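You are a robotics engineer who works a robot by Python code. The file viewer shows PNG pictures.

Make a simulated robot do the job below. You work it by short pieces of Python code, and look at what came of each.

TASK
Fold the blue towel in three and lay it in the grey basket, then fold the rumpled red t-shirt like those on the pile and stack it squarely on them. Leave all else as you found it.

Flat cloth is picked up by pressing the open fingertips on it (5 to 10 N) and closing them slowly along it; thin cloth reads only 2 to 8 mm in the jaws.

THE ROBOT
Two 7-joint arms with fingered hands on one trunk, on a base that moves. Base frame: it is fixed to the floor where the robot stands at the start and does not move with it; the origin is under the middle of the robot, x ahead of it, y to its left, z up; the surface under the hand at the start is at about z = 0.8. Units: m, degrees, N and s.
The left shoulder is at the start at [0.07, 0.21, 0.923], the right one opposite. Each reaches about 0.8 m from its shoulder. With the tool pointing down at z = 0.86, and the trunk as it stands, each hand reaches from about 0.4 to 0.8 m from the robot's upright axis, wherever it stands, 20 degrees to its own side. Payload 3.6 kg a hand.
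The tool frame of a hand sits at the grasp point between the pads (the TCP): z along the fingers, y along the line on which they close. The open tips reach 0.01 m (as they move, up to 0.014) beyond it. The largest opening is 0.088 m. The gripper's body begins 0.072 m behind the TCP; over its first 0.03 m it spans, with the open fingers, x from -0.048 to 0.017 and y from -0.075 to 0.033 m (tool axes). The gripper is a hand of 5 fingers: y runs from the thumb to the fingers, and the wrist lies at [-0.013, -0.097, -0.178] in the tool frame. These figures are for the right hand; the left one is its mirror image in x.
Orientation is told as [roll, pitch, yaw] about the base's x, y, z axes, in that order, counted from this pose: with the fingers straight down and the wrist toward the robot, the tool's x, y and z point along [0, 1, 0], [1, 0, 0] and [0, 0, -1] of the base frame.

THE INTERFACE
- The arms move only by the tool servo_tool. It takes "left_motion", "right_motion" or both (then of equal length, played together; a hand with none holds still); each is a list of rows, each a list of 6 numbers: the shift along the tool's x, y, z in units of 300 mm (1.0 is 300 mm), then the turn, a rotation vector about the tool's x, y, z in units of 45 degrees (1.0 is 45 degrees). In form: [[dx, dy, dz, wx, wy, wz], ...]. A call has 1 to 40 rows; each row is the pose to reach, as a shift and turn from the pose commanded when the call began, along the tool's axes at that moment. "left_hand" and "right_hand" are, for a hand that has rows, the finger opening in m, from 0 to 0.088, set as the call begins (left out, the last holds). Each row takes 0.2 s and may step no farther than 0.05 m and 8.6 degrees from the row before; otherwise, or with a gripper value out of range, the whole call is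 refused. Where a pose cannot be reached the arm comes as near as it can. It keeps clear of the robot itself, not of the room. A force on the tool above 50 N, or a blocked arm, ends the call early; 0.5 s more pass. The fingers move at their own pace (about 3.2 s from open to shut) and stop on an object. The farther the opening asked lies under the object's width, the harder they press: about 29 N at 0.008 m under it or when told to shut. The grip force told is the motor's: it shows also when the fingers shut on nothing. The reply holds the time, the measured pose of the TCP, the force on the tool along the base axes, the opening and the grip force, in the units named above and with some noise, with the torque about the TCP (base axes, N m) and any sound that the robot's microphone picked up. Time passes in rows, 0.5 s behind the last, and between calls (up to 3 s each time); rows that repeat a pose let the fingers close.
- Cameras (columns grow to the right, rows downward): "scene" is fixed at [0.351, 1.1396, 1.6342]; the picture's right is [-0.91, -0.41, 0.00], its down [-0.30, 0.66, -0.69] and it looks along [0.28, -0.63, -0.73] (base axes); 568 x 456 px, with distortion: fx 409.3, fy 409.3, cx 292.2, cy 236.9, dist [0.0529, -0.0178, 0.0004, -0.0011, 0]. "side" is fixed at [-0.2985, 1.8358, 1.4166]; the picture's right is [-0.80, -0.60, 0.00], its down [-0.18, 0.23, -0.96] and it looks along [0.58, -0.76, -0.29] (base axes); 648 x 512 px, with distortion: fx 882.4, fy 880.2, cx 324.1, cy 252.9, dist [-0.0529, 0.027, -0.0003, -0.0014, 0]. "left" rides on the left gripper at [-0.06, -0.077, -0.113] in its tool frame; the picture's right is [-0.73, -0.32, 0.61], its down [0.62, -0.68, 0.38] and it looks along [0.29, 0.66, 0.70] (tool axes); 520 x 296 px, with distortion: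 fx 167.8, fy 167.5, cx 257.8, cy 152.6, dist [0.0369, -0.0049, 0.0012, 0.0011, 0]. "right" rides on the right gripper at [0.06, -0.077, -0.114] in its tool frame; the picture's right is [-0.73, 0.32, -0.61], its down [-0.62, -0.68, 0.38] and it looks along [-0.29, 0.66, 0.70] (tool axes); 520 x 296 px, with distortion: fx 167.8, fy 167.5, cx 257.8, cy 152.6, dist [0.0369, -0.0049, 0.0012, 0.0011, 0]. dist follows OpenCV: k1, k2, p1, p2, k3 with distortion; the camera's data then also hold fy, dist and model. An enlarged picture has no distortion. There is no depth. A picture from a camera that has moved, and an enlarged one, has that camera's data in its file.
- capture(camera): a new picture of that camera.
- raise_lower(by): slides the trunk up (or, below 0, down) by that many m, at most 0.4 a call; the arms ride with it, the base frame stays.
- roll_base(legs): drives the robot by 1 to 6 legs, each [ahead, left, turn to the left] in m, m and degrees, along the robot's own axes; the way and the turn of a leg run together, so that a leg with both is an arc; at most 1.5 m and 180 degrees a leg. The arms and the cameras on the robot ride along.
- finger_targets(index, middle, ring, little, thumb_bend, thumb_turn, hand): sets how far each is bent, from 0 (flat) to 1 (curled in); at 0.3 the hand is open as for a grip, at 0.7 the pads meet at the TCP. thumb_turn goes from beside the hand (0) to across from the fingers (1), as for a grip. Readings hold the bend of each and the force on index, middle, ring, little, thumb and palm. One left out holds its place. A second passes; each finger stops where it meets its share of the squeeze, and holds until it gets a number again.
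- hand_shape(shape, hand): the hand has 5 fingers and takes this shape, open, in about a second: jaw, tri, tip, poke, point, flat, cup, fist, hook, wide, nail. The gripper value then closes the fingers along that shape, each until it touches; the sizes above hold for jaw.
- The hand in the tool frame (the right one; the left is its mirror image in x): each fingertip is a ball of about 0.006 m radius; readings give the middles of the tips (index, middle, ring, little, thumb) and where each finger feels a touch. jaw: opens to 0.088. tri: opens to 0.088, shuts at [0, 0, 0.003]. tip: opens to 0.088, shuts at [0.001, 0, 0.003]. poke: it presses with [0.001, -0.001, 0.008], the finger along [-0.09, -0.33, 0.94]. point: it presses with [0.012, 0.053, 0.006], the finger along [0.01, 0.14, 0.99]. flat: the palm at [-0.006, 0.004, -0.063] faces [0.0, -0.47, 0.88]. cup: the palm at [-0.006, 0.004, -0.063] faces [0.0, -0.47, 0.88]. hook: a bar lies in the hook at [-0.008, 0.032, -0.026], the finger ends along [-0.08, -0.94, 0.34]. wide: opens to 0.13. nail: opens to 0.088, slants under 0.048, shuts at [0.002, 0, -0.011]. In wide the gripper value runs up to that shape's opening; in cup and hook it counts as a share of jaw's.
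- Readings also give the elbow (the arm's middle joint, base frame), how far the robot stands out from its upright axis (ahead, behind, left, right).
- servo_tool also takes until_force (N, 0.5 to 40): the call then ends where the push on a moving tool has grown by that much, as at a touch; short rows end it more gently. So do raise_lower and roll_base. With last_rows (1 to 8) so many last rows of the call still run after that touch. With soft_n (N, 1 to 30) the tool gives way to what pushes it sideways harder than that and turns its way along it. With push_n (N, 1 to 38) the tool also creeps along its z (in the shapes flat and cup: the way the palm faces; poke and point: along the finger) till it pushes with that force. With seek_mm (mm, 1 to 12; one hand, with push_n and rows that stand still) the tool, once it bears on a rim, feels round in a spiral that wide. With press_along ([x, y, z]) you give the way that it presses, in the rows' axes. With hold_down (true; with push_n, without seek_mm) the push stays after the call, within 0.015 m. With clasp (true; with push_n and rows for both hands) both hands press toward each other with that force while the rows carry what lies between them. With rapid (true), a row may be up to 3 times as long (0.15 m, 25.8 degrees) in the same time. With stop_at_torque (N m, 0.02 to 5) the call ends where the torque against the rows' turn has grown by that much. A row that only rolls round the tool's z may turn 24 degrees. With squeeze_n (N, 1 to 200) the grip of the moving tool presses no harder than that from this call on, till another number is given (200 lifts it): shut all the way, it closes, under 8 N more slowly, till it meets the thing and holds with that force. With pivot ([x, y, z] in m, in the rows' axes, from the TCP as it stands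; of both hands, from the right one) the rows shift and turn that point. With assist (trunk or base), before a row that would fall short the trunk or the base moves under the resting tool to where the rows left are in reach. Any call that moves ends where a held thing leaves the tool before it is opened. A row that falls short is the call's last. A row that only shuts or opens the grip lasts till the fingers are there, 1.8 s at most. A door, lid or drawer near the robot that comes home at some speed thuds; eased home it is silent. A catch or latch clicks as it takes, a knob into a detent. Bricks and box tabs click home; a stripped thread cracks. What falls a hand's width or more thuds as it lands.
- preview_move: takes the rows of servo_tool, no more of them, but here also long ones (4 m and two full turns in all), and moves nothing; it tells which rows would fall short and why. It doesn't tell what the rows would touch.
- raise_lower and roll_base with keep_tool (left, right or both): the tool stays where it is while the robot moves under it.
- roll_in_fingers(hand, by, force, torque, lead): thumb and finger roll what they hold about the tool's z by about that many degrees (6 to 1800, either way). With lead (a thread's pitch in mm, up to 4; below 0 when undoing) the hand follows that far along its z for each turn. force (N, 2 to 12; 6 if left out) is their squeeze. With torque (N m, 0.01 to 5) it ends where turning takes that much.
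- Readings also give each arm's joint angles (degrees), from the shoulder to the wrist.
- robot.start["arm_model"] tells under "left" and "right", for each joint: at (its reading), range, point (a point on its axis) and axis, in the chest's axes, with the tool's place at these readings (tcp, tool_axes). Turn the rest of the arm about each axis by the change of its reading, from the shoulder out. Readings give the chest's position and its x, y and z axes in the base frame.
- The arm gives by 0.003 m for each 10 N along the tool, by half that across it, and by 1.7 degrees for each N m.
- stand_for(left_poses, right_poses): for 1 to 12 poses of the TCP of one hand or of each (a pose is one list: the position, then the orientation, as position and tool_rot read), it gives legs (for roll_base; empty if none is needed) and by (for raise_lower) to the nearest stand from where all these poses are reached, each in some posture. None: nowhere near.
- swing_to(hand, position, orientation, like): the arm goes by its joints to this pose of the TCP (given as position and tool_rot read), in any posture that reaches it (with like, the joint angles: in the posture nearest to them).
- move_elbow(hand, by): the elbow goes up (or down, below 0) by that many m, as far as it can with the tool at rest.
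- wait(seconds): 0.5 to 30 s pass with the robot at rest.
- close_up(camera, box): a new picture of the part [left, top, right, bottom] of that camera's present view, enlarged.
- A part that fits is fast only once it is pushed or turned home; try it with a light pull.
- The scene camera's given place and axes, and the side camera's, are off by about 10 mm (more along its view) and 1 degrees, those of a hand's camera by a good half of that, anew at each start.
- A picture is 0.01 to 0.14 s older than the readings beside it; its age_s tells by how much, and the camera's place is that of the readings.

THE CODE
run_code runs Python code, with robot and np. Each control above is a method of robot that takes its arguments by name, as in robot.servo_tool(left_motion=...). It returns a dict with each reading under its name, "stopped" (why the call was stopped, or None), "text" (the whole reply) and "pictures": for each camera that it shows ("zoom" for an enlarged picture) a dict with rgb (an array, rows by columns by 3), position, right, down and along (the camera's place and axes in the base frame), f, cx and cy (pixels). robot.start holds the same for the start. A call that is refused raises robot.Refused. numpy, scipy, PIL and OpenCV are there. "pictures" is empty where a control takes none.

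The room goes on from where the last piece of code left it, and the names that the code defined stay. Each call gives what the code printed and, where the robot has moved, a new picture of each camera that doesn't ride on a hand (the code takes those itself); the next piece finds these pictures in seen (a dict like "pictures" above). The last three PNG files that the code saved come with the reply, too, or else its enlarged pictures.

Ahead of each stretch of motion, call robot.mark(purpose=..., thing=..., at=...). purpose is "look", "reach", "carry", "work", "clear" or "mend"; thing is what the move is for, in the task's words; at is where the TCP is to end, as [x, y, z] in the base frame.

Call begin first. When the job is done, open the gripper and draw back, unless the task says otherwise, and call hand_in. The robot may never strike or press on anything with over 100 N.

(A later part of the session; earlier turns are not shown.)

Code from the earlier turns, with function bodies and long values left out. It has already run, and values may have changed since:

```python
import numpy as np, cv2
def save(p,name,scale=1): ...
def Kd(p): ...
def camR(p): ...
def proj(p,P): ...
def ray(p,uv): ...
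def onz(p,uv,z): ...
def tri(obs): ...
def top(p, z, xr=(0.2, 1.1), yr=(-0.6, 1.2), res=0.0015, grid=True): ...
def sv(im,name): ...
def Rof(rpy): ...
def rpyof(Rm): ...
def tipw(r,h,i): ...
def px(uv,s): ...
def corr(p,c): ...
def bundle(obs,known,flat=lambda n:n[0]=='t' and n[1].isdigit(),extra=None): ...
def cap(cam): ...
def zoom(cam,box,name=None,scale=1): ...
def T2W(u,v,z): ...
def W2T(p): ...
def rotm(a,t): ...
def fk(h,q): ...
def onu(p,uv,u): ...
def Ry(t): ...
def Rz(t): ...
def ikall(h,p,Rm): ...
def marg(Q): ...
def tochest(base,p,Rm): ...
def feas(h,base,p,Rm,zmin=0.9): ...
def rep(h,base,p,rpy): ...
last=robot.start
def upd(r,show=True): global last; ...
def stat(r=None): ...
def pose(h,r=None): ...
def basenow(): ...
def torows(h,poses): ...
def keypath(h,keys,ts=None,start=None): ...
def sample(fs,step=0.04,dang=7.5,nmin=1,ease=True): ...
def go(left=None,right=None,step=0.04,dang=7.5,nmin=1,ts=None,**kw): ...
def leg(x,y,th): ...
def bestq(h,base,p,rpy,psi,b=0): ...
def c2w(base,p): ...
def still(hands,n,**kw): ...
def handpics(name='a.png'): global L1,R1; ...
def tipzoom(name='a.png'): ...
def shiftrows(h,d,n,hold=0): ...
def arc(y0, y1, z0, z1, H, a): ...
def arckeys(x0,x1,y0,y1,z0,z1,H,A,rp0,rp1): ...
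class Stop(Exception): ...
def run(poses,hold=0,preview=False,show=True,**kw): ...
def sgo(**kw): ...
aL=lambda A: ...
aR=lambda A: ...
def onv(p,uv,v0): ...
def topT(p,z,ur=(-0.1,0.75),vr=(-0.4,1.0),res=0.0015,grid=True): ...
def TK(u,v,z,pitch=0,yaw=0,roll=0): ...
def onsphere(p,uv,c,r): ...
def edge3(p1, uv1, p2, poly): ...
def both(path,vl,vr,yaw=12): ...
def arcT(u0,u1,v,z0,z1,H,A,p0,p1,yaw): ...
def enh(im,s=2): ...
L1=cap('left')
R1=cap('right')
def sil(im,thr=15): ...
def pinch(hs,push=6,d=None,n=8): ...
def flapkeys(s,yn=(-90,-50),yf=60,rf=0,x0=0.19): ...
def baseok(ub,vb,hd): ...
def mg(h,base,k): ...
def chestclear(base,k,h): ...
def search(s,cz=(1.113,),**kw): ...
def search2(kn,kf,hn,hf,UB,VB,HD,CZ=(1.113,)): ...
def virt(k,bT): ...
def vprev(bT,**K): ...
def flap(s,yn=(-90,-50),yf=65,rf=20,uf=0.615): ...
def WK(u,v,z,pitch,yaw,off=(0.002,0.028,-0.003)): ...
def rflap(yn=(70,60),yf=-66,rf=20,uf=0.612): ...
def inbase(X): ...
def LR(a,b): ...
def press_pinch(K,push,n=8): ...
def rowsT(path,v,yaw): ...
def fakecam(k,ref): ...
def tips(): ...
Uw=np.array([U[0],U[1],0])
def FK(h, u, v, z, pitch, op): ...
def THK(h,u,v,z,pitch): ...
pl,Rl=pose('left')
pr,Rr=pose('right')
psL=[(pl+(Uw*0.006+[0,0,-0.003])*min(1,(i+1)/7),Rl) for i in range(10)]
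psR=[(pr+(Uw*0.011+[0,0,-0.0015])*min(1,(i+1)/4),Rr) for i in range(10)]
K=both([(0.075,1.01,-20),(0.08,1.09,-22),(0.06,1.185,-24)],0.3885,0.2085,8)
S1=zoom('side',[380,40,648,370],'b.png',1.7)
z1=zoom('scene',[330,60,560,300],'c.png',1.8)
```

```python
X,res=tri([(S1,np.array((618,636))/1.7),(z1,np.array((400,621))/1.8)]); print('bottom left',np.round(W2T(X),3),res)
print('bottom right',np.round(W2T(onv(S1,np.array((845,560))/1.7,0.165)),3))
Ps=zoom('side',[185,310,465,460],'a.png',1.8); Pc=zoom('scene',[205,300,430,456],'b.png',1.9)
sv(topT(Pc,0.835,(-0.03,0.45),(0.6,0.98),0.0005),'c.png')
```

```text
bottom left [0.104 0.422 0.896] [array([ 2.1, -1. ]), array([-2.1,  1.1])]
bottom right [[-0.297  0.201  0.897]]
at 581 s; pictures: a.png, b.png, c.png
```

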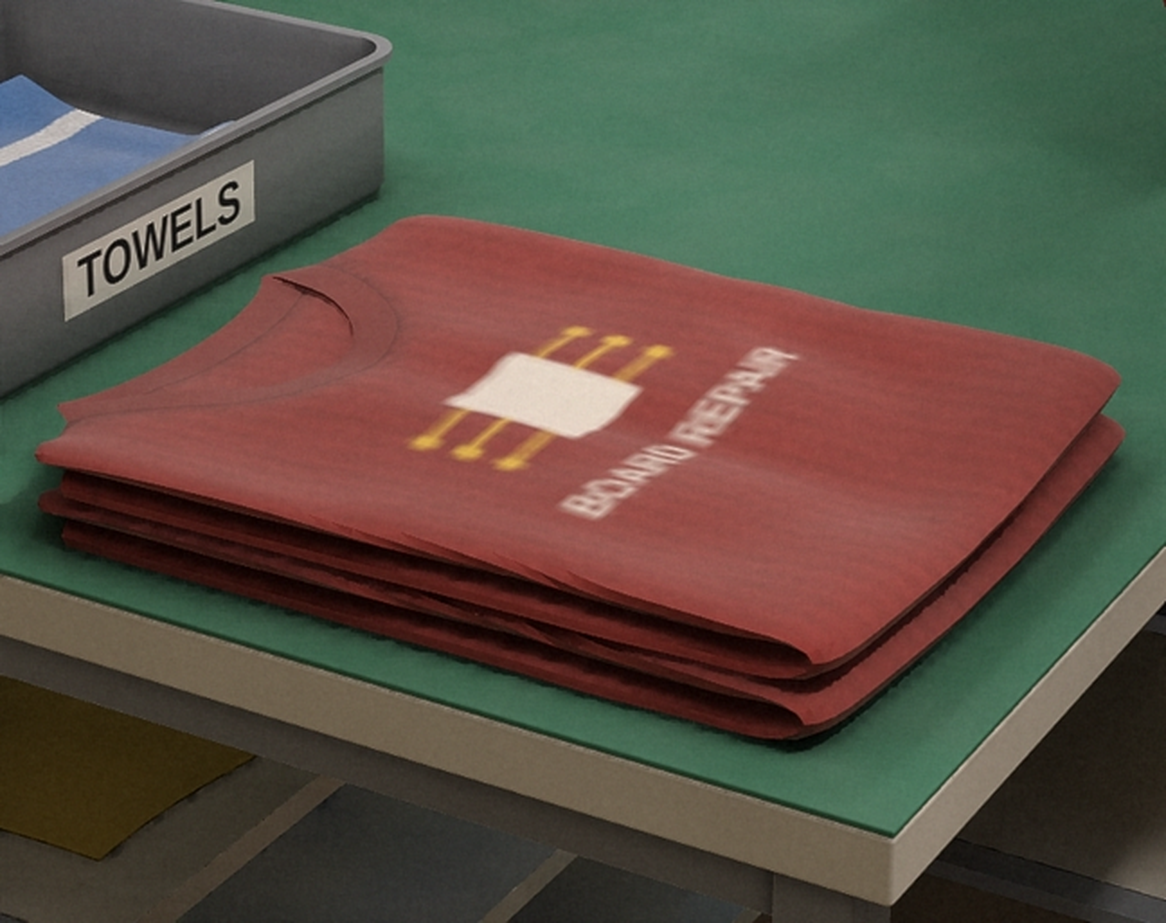

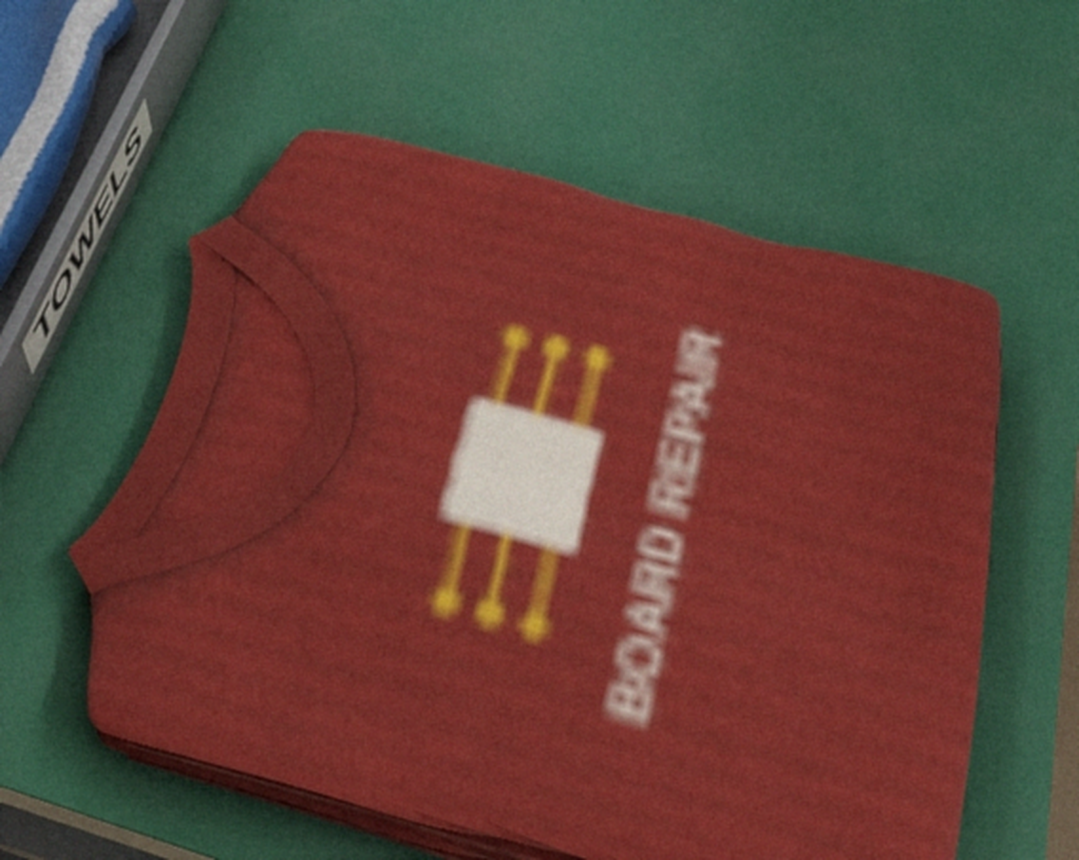

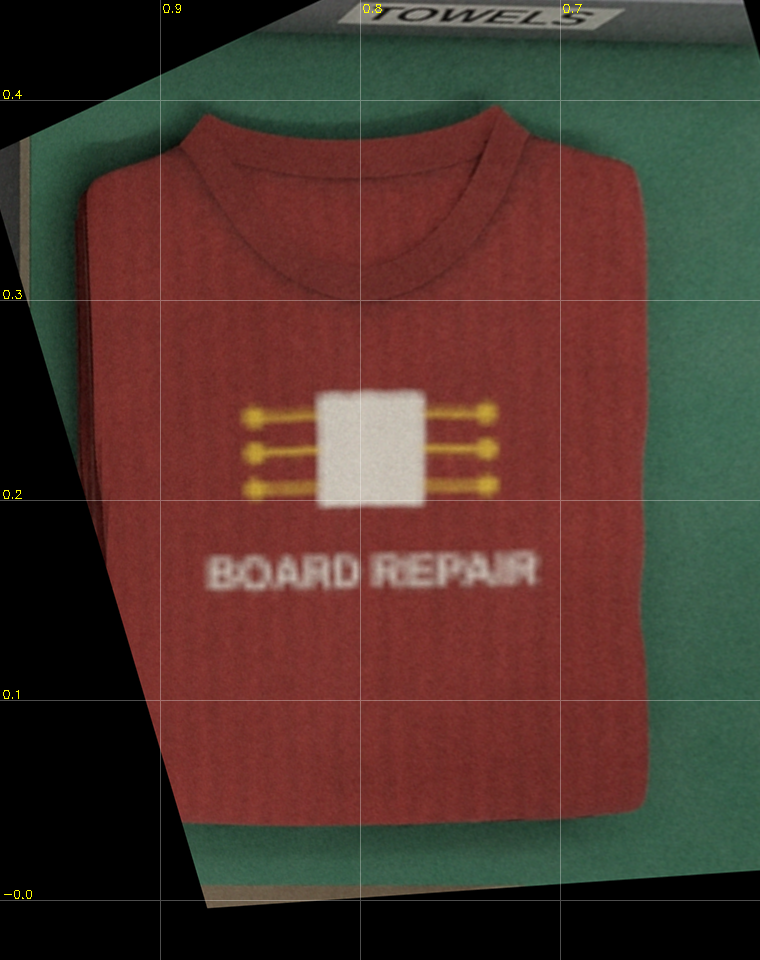

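```python
for nm,a_,c_ in[('dot TL',(425,440),(446,603)),('dot BR',(657,352),(597,357)),('dot TR',(575,332),(515,338)),('dot BL',(512,463),(534,628)),('collar R',(263,280),(190,241)),('collar L',(58,407),(69,550)),('sh L',(36,458),(93,725)),('fold R',(1118,372),(998,302))]:
    X,res=tri([(Ps,np.array(a_)/1.8),(Pc,np.array(c_)/1.9)]); print(nm,np.round(W2T(X),4),np.round(res,1).tolist())
robot.mark(purpose='carry',thing='red t-shirt',at=[float(x) for x in TK(0.155,0.705,1.184)[0]])
w=T2W(-0.40,0.796,0)
r=upd(robot.roll_base(legs=[leg(w[0],w[1],last['robot x, y, heading'][2])]))
for h in('left','right'): print(h,np.round(W2T(pose(h)[0]),4))
handpics('a.png')
S1=zoom('side',[150,40,600,480],'b.png',1.7)
```

```text
dot TL [0.2406 0.8546 0.8368] [[-0.3, 0.1], [0.1, -0.0]]
dot BR [0.2077 0.7358 0.8342] [[0.2, 0.0], [-0.3, 0.1]]
dot TR [0.2436 0.7378 0.8355] [[0.0, 0.0], [-0.2, 0.1]]
dot BL [0.2047 0.8533 0.8356] [[-1.0, 0.2], [0.6, -0.3]]
collar R [0.4012 0.7256 0.8199] [[0.1, 0.0], [-0.2, 0.1]]
collar L [0.3967 0.8721 0.8209] [[-0.6, 0.1], [0.4, -0.2]]
sh L [0.3571 0.9355 0.8348] [[-0.1, 0.1], [-0.0, -0.0]]
fold R [0.0452 0.6614 0.8338] [[0.3, -0.1], [-0.4, 0.2]]
t=584.8 stopped: None base [-0.1669, 0.7508, 7.5] chest z 1.1151
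  l [0.3781 0.9067 1.1845] [-0.1, -23.8, -0.9] F [-1.0, 0.4, 0.6] op 0.0 g 28.9 [0.0, 0.1, 0.0, 0.1, 0.0, 0.1] q [126, 40, -96, 111, 66, -70, 70] el [0.065, 1.168, 1.261]
  r [0.3997 0.728  1.1842] [-0.2, -23.8, 15.2] F [-0.4, 0.8, -0.6] op 0.0 g 12.9 [0.0, 0.1, 0.0, 0.0, 0.1, 0.0] q [126, 42, -97, 112, 66, -70, 70] el [0.159, 0.397, 1.26]
left [0.1496 0.8954 1.1845]
right [0.1502 0.7154 1.1842]
at 585 s; pictures: scene, side, a.png, b.png
```

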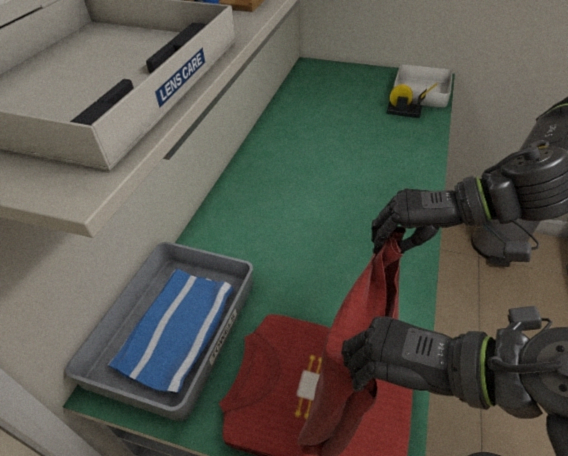

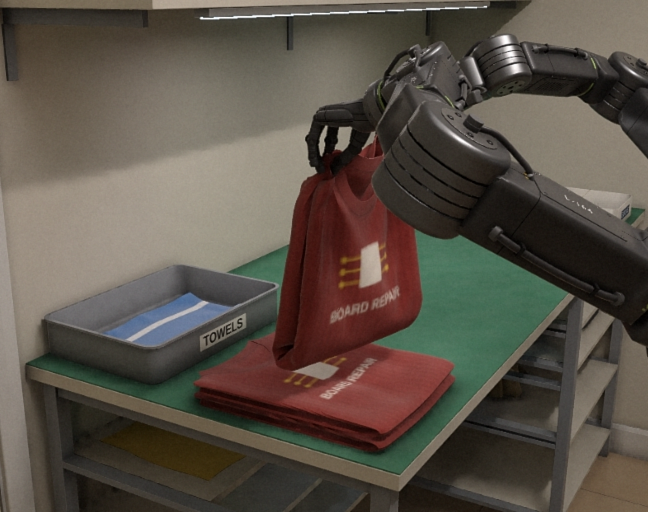

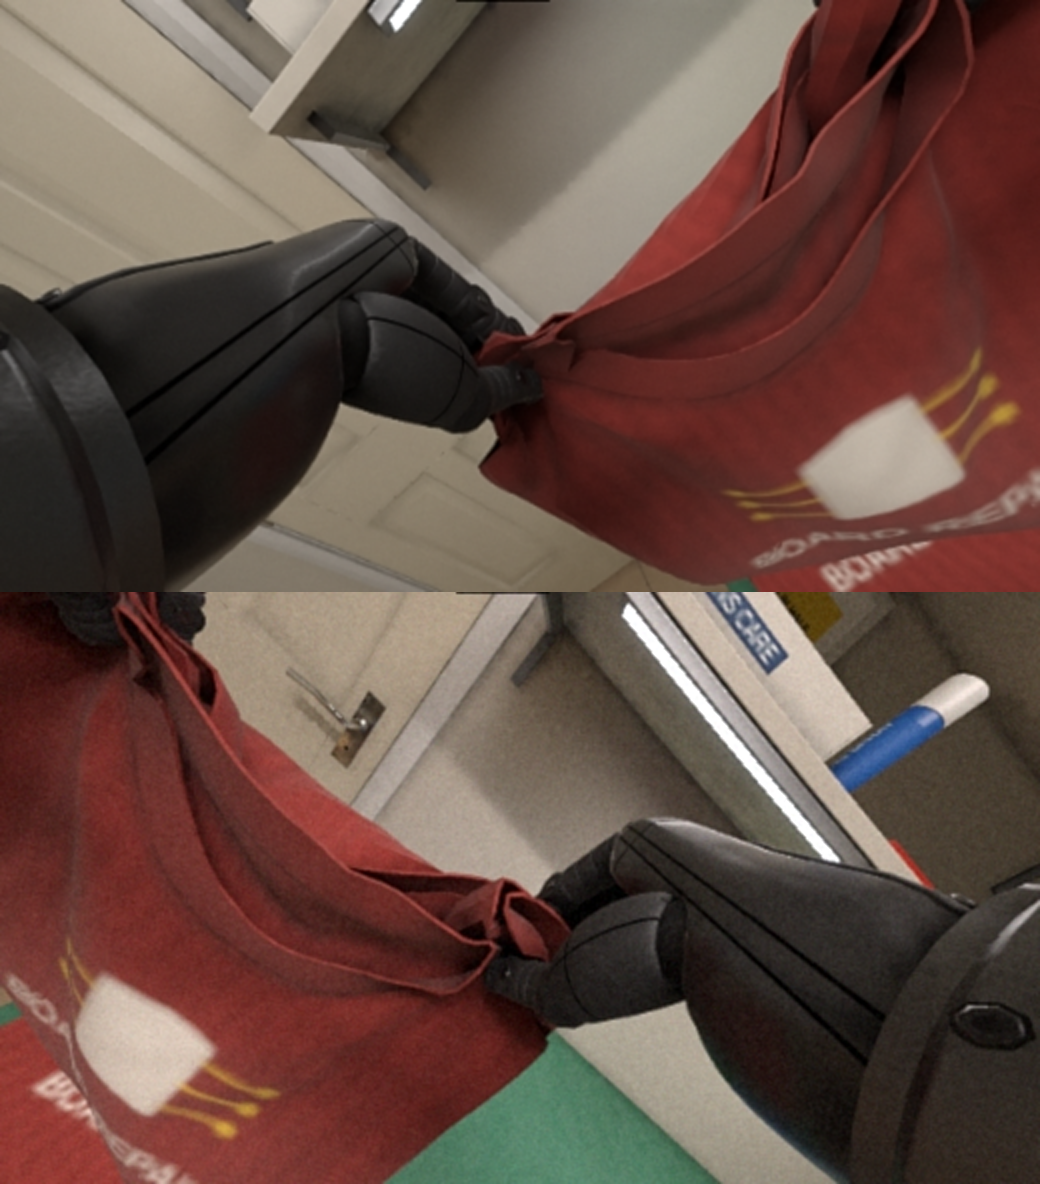

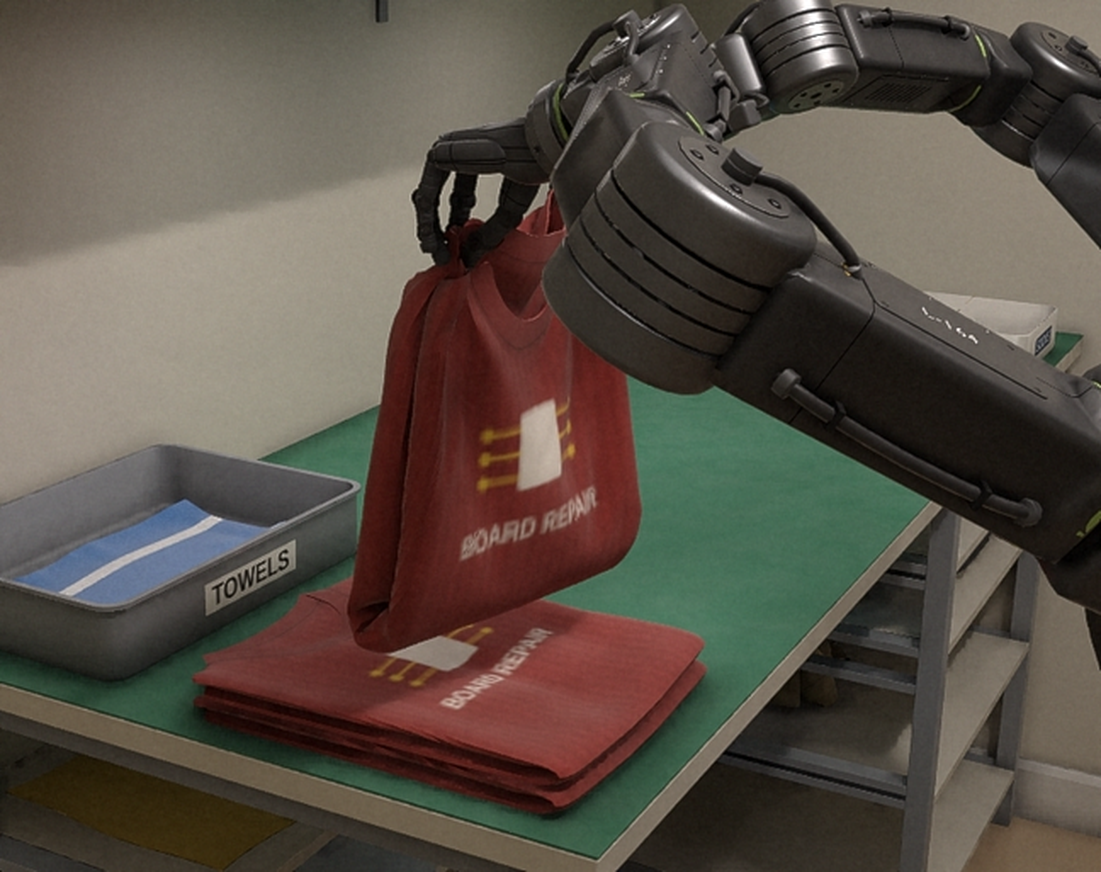

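```python
S1=zoom('side',[250,90,470,400],'a.png',2.0); C1=zoom('scene',[270,180,480,456],'b.png',2.0)
for h in('left','right'):
    p,Rm=pose(h); tp=np.array([p+Rm@np.array(t) for t in last[h+'_fingertips']])
    print(h,np.round(proj(S1,tp)*2).tolist(),np.round(proj(C1,tp)*2).tolist())
```

```text
left [[533.0, 254.0], [509.0, 256.0], [513.0, 268.0], [491.0, 247.0], [554.0, 269.0]] [[509.0, 571.0], [497.0, 611.0], [515.0, 652.0], [504.0, 675.0], [541.0, 601.0]]
right [[707.0, 188.0], [722.0, 190.0], [748.0, 181.0], [766.0, 158.0], [740.0, 200.0]] [[571.0, 229.0], [577.0, 211.0], [595.0, 186.0], [608.0, 153.0], [606.0, 239.0]]
at 585 s; pictures: a.png, b.png
```

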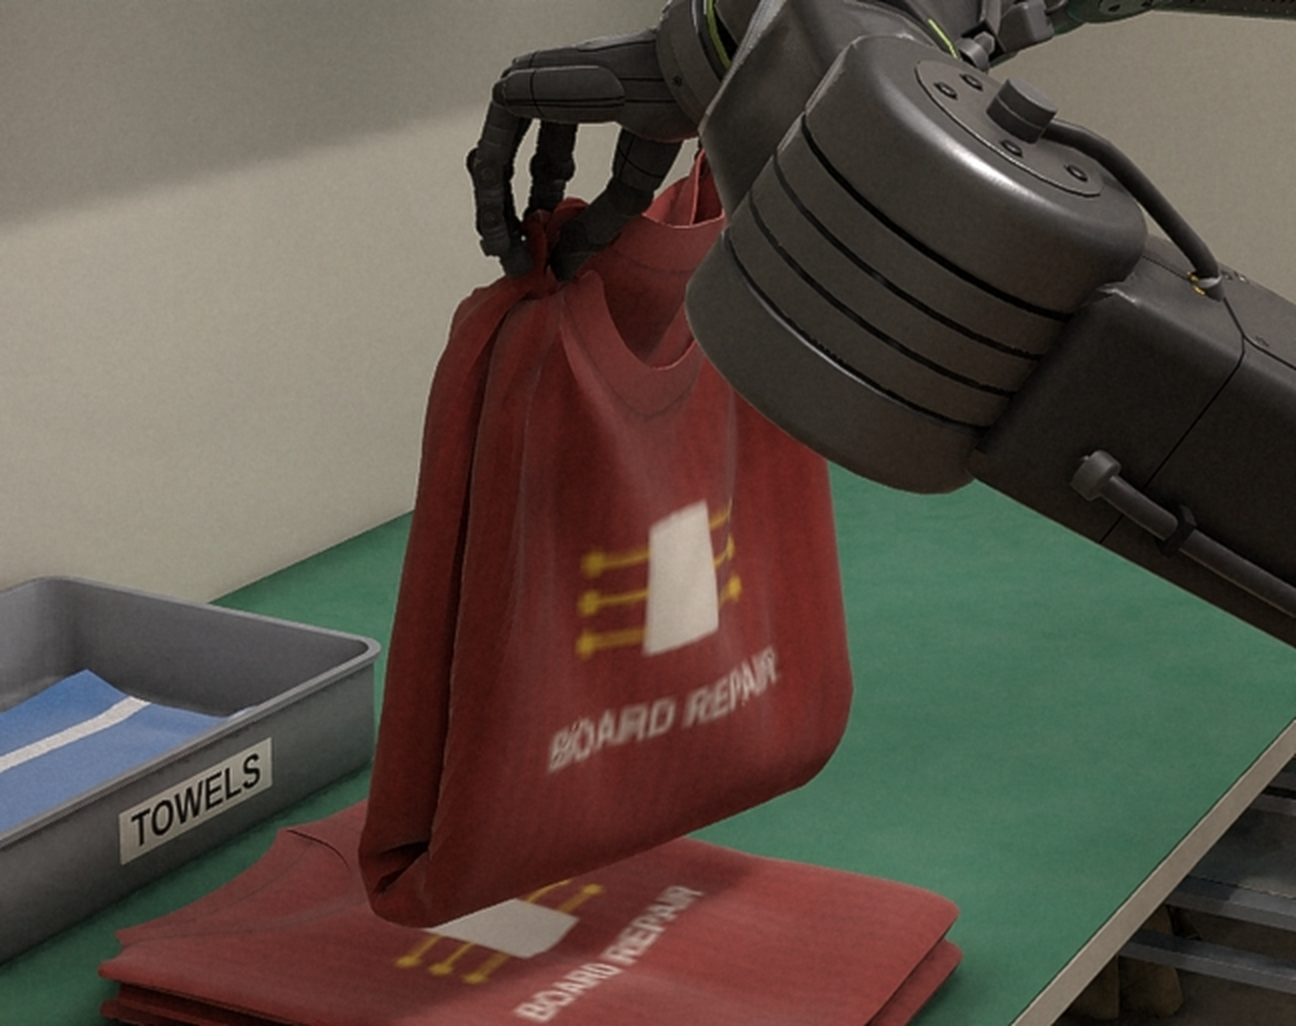

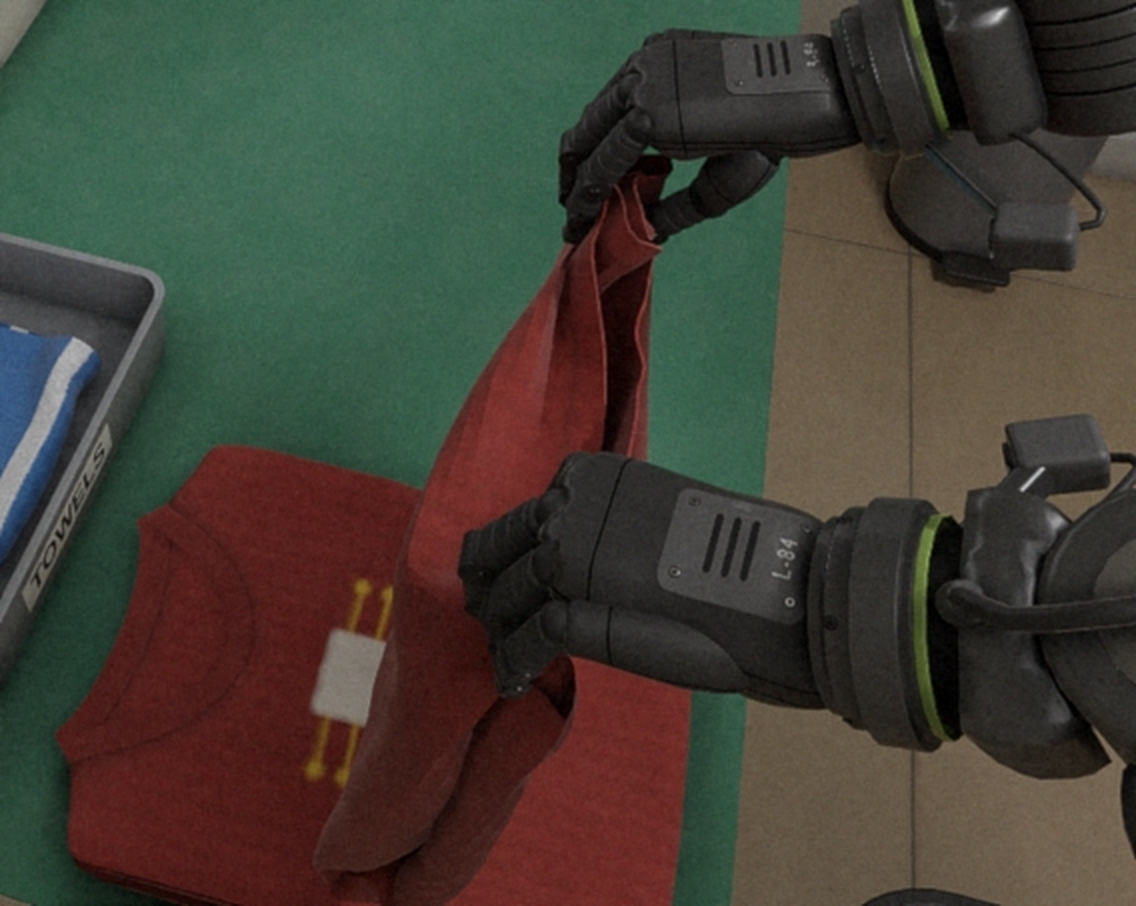

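```python
for nm,s_,l_,r_ in[('L low dot',(587,645),(761,517),None),('L top dot',(592,565),(733,495),None),('R low dot',(735,588),(1006,411),(228,1129)),('R mid dot',(731,550),(988,384),(249,1107))]:
    obs=[(S1,np.array(s_)/2),(L1,np.array(l_)/2)]+([(R1,(np.array(r_)-[0,592])/2)] if r_ else [])
    X,res=tri(obs); print(nm,np.round(W2T(X),3),np.round(res,1).tolist())
X,res=tri([(S1,np.array((362,868))/2),(C1,np.array((316,862))/2)]); print('hem-side low corner',np.round(W2T(X),3),res)
for px_ in[(400,925),(600,865),(800,788),(852,700)]:
    print(px_,[np.round(W2T(onz(S1,np.array(px_)/2,z)),3).tolist() for z in(0.885,0.895,0.905)])
```

```text
L low dot [0.14  0.868 1.013] [[-0.4, -0.1], [0.4, 0.3]]
L top dot [0.138 0.87  1.049] [[-0.2, -0.0], [0.1, 0.1]]
R low dot [0.127 0.752 1.008] [[-0.2, 0.2], [0.9, 0.1], [0.1, -0.5]]
R mid dot [0.13  0.752 1.026] [[-1.0, -0.4], [0.8, 0.4], [-0.1, 0.5]]
hem-side low corner [0.219 0.924 0.913] [array([0.1, 0. ]), array([-0.2,  0.1])]
(400, 925) [[[0.207, 0.913, 0.885]], [[0.195, 0.932, 0.895]], [[0.184, 0.95, 0.905]]]
(600, 865) [[[0.163, 0.811, 0.885]], [[0.152, 0.831, 0.895]], [[0.141, 0.852, 0.905]]]
(800, 788) [[[0.124, 0.678, 0.885]], [[0.113, 0.701, 0.895]], [[0.103, 0.724, 0.905]]]
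(852, 700) [[[0.152, 0.549, 0.885]], [[0.142, 0.575, 0.895]], [[0.131, 0.6, 0.905]]]
at 585 s; pictures: none, as the robot has not moved
```

```python
def KK(path,vm=0.792,half=0.09):
    L=[];R=[]
    for u,z,p,tw in path:
        a=np.radians(tw)
        L.append(TK(u-half*np.sin(a),vm+half*np.cos(a),z,p,-8+0.5*tw)); R.append(TK(u+half*np.sin(a),vm-half*np.cos(a),z,p,8+0.5*tw))
    return dict(left=L,right=R)
full=[(0.09,1.175,-22,7),(0.042,1.15,-20,14),(0.06,1.12,-20,12),(0.13,1.085,-17,8),(0.21,1.025,-12,4),(0.28,0.95,-6,1),(0.32,0.895,-1,0),(0.333,0.866,0,0)]
r=go(preview=True,step=0.03,**KK(full))
K=KK(full[:2])
robot.mark(purpose='carry',thing='red t-shirt',at=[float(x) for x in K['right'][-1][0]])
r=sgo(step=0.011,**K)
handpics('a.png')
S1=zoom('side',[290,130,560,470],'b.png',2.0); C1=zoom('scene',[300,200,568,456],'c.png',1.8)
```

```text
21 rows: every row is in reach
14 rows: every row is in reach
t=588.6 stopped: None base [-0.1669, 0.7508, 7.5] chest z 1.1155
  l [0.2516 0.8752 1.1503] [-0.1, -20.2, 5.6] F [-0.9, 0.4, 0.3] op 0.0 g 29.1 [0.0, 0.1, 0.1, 0.1, 0.0, 0.0] q [154, 35, -114, 134, 79, -70, 98] el [-0.011, 1.138, 1.35]
  r [0.3152 0.7065 1.1499] [0.0, -20.1, 21.5] F [0.0, 0.1, -0.4] op 0.0 g 12.8 [0.1, 0.1, 0.1, 0.0, 0.1, 0.1] q [132, 52, -99, 130, 72, -69, 72] el [0.125, 0.352, 1.255]
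  >> left joints allow a turn about the tool's z of: [150.0, -80.0] | right joints allow a turn about the tool's z of: [110.0, -120.0]
at 589 s; pictures: scene, side, a.png, b.png, c.png
```

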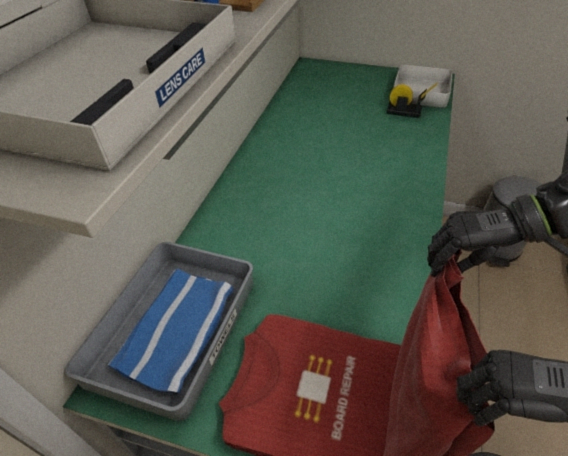

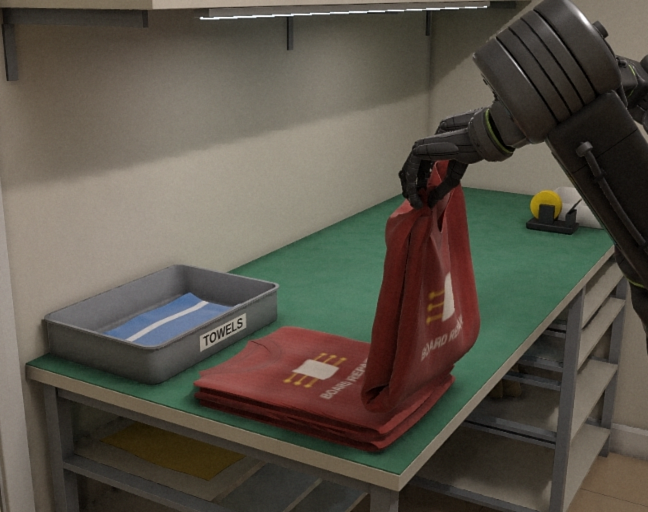

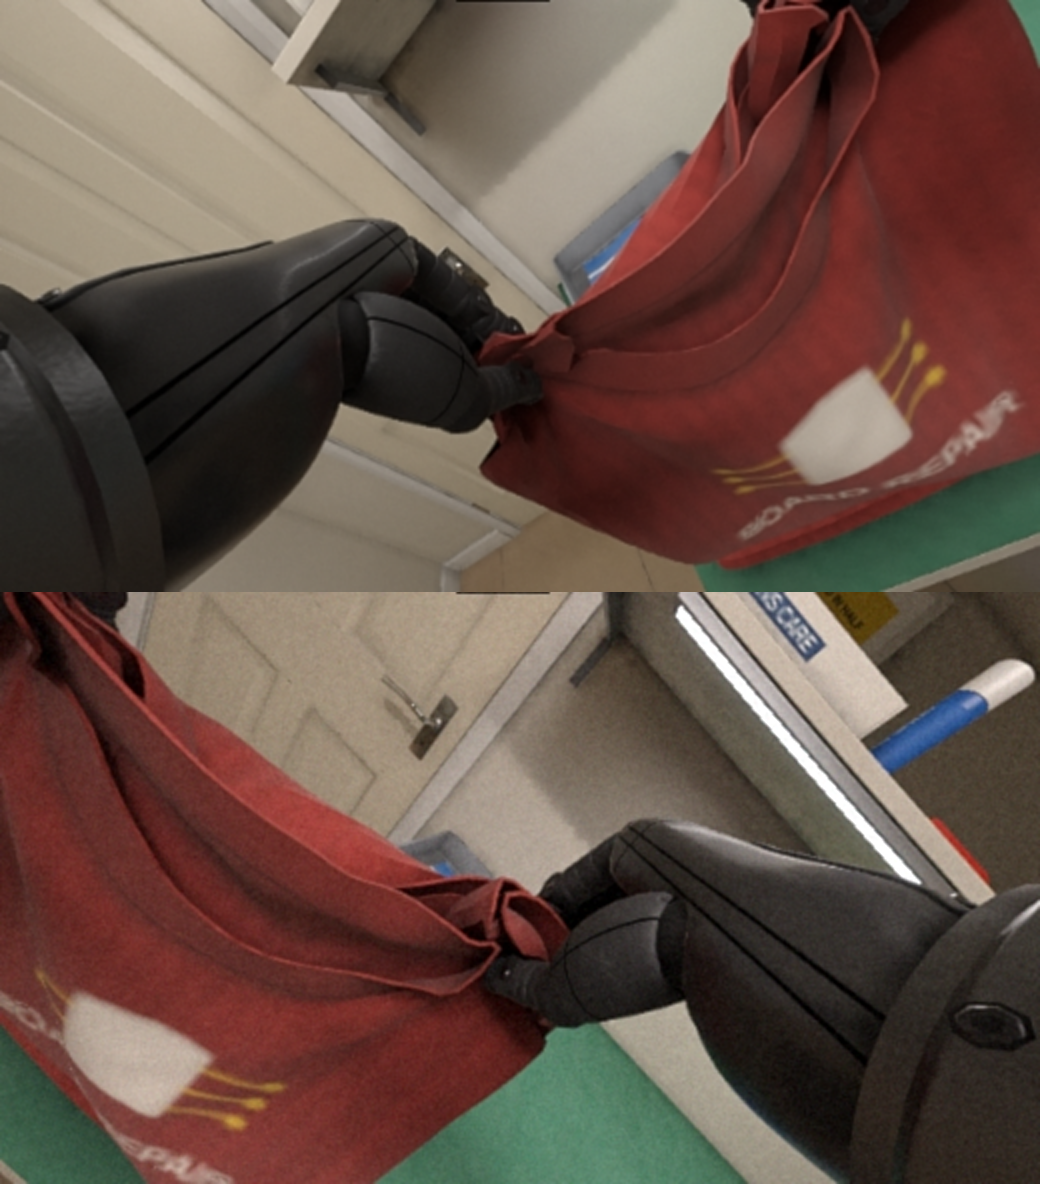

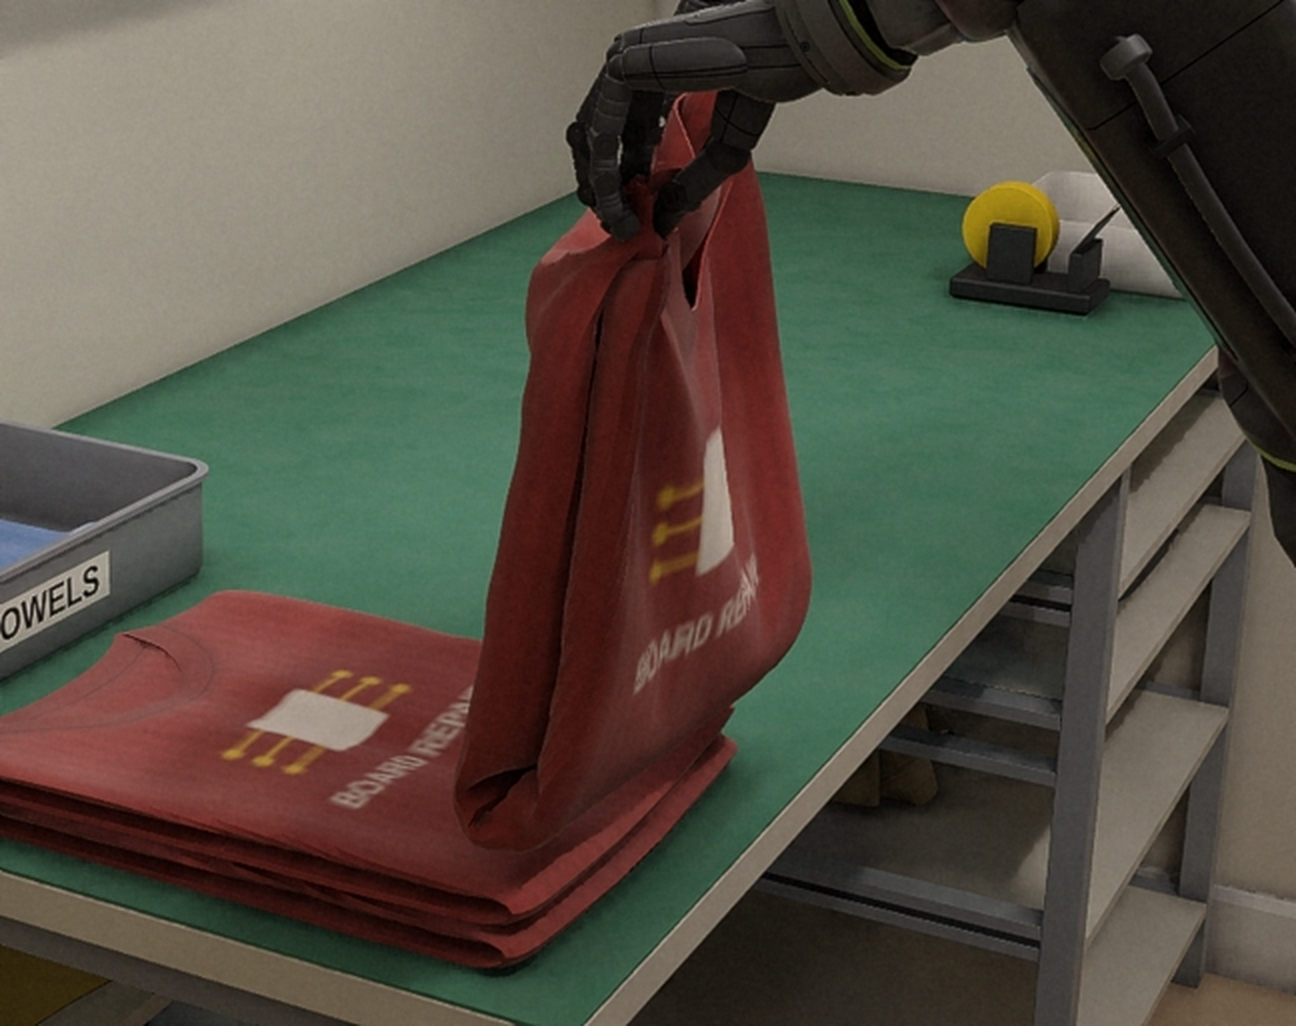

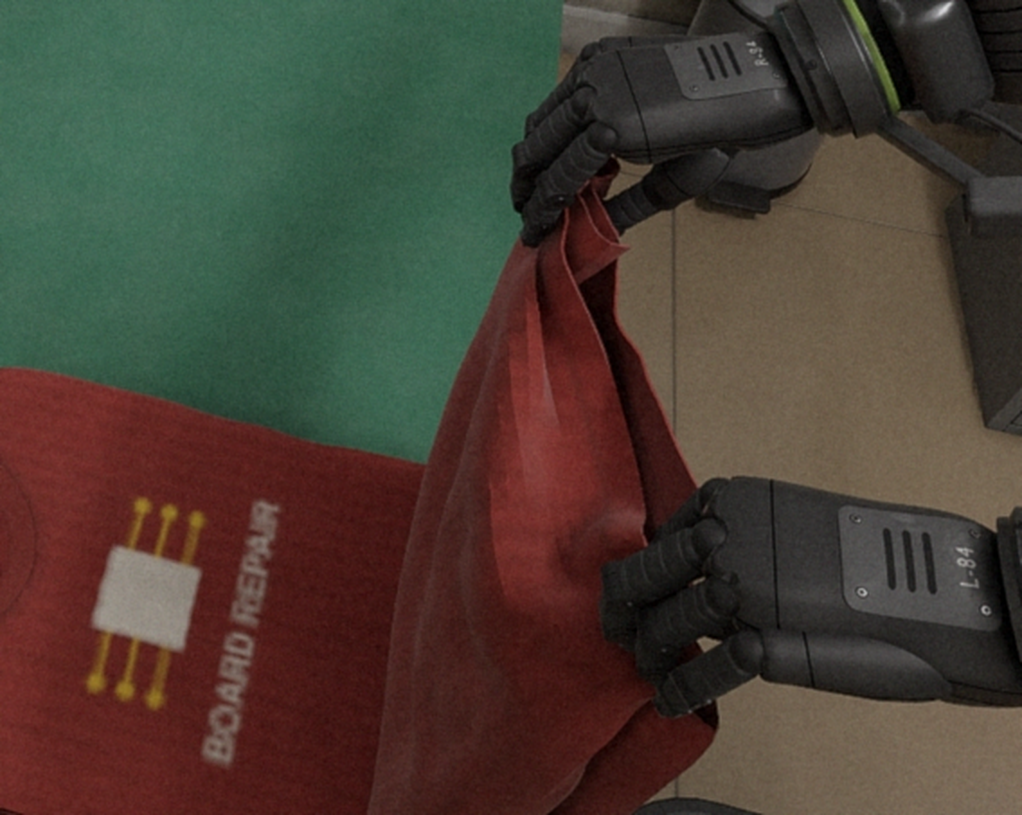

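```python
for px_ in[(505,850),(560,838),(650,770),(740,695),(785,650)]:
    print(px_,[np.round(W2T(onz(S1,np.array(px_)/2,z)),3).tolist() for z in(0.85,0.86,0.87)])
for px_ in[(700,560),(800,545),(900,503),(1000,465),(1038,453)]:
    print('L',px_,[np.round(W2T(onz(L1,np.array(px_)/2,z)),3).tolist() for z in(0.86,0.88)])
for nm,s_,l_ in[('L low dot',(656,575),(742,489)),('L top dot',(666,495),(722,472))]:
    X,res=tri([(S1,np.array(s_)/2),(L1,np.array(l_)/2)]); print(nm,np.round(W2T(X),3),np.round(res,1).tolist())
print(LR((935,377),(236,1123)))
Lz=zoom('left',[330,170,520,296],'a.png',2)
```

```text
(505, 850) [[[0.062, 0.904, 0.85]], [[0.053, 0.921, 0.86]], [[0.045, 0.939, 0.87]]]
(560, 838) [[[0.045, 0.88, 0.85]], [[0.037, 0.898, 0.86]], [[0.028, 0.916, 0.87]]]
(650, 770) [[[0.038, 0.792, 0.85]], [[0.03, 0.811, 0.86]], [[0.022, 0.831, 0.87]]]
(740, 695) [[[0.033, 0.684, 0.85]], [[0.025, 0.706, 0.86]], [[0.017, 0.727, 0.87]]]
(785, 650) [[[0.034, 0.615, 0.85]], [[0.026, 0.638, 0.86]], [[0.018, 0.66, 0.87]]]
L (700, 560) [[[0.041, 0.928, 0.86]], [[0.034, 0.923, 0.88]]]
L (800, 545) [[[0.024, 0.854, 0.86]], [[0.018, 0.852, 0.88]]]
L (900, 503) [[[0.024, 0.783, 0.86]], [[0.018, 0.785, 0.88]]]
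L (1000, 465) [[[0.022, 0.725, 0.86]], [[0.016, 0.731, 0.88]]]
L (1038, 453) [[[0.02, 0.707, 0.86]], [[0.014, 0.713, 0.88]]]
L low dot [0.017 0.851 0.978] [[-2.7, -1.4], [2.2, 2.2]]
L top dot [0.013 0.85  1.017] [[-1.3, -0.7], [1.1, 1.1]]
(array([0.0308, 0.7349, 0.9684]), [array([-0.1, -0. ]), array([-0.1,  0.1])])
at 589 s; pictures: a.png
```

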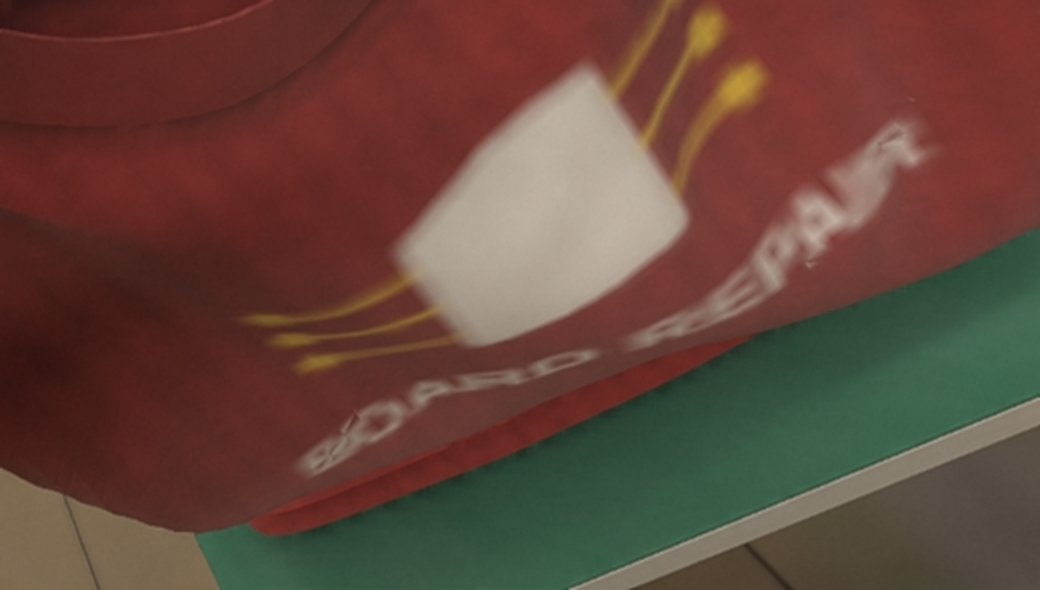

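```python
K=KK([(0.05,1.13,-20,17),(0.075,1.112,-19,13),(0.115,1.088,-17,8),(0.175,1.043,-14,4)],vm=0.794)
robot.mark(purpose='carry',thing='red t-shirt',at=[float(x) for x in K['right'][-1][0]])
r=sgo(step=0.011,**K)
handpics('a.png')
S1=zoom('side',[185,180,485,470],'b.png',2.0); C1=zoom('scene',[205,260,480,456],'c.png',1.9)
```

```text
19 rows: every row is in reach
t=593.7 stopped: None base [-0.1669, 0.7508, 7.5] chest z 1.1153
  l [0.3981 0.8975 1.0424] [0.1, -13.7, 1.1] F [-1.2, 0.8, 0.3] op 0.0 g 29.1 [0.0, 0.1, 0.1, 0.0, 0.0, 0.1] q [130, 30, -124, 110, 64, -53, 87] el [0.086, 1.127, 1.283]
  r [0.4316 0.7205 1.0432] [0.0, -13.9, 16.8] F [0.1, 0.1, -0.4] op 0.0 g 13.6 [0.0, 0.0, 0.1, 0.1, 0.0, 0.0] q [115, 42, -107, 110, 60, -60, 71] el [0.185, 0.4, 1.2139]
  >> left joints allow a turn about the tool's z of: [30.0, -90.0] | right joints allow a turn about the tool's z of: [100.0, -110.0]
at 594 s; pictures: scene, side, a.png, b.png, c.png
```

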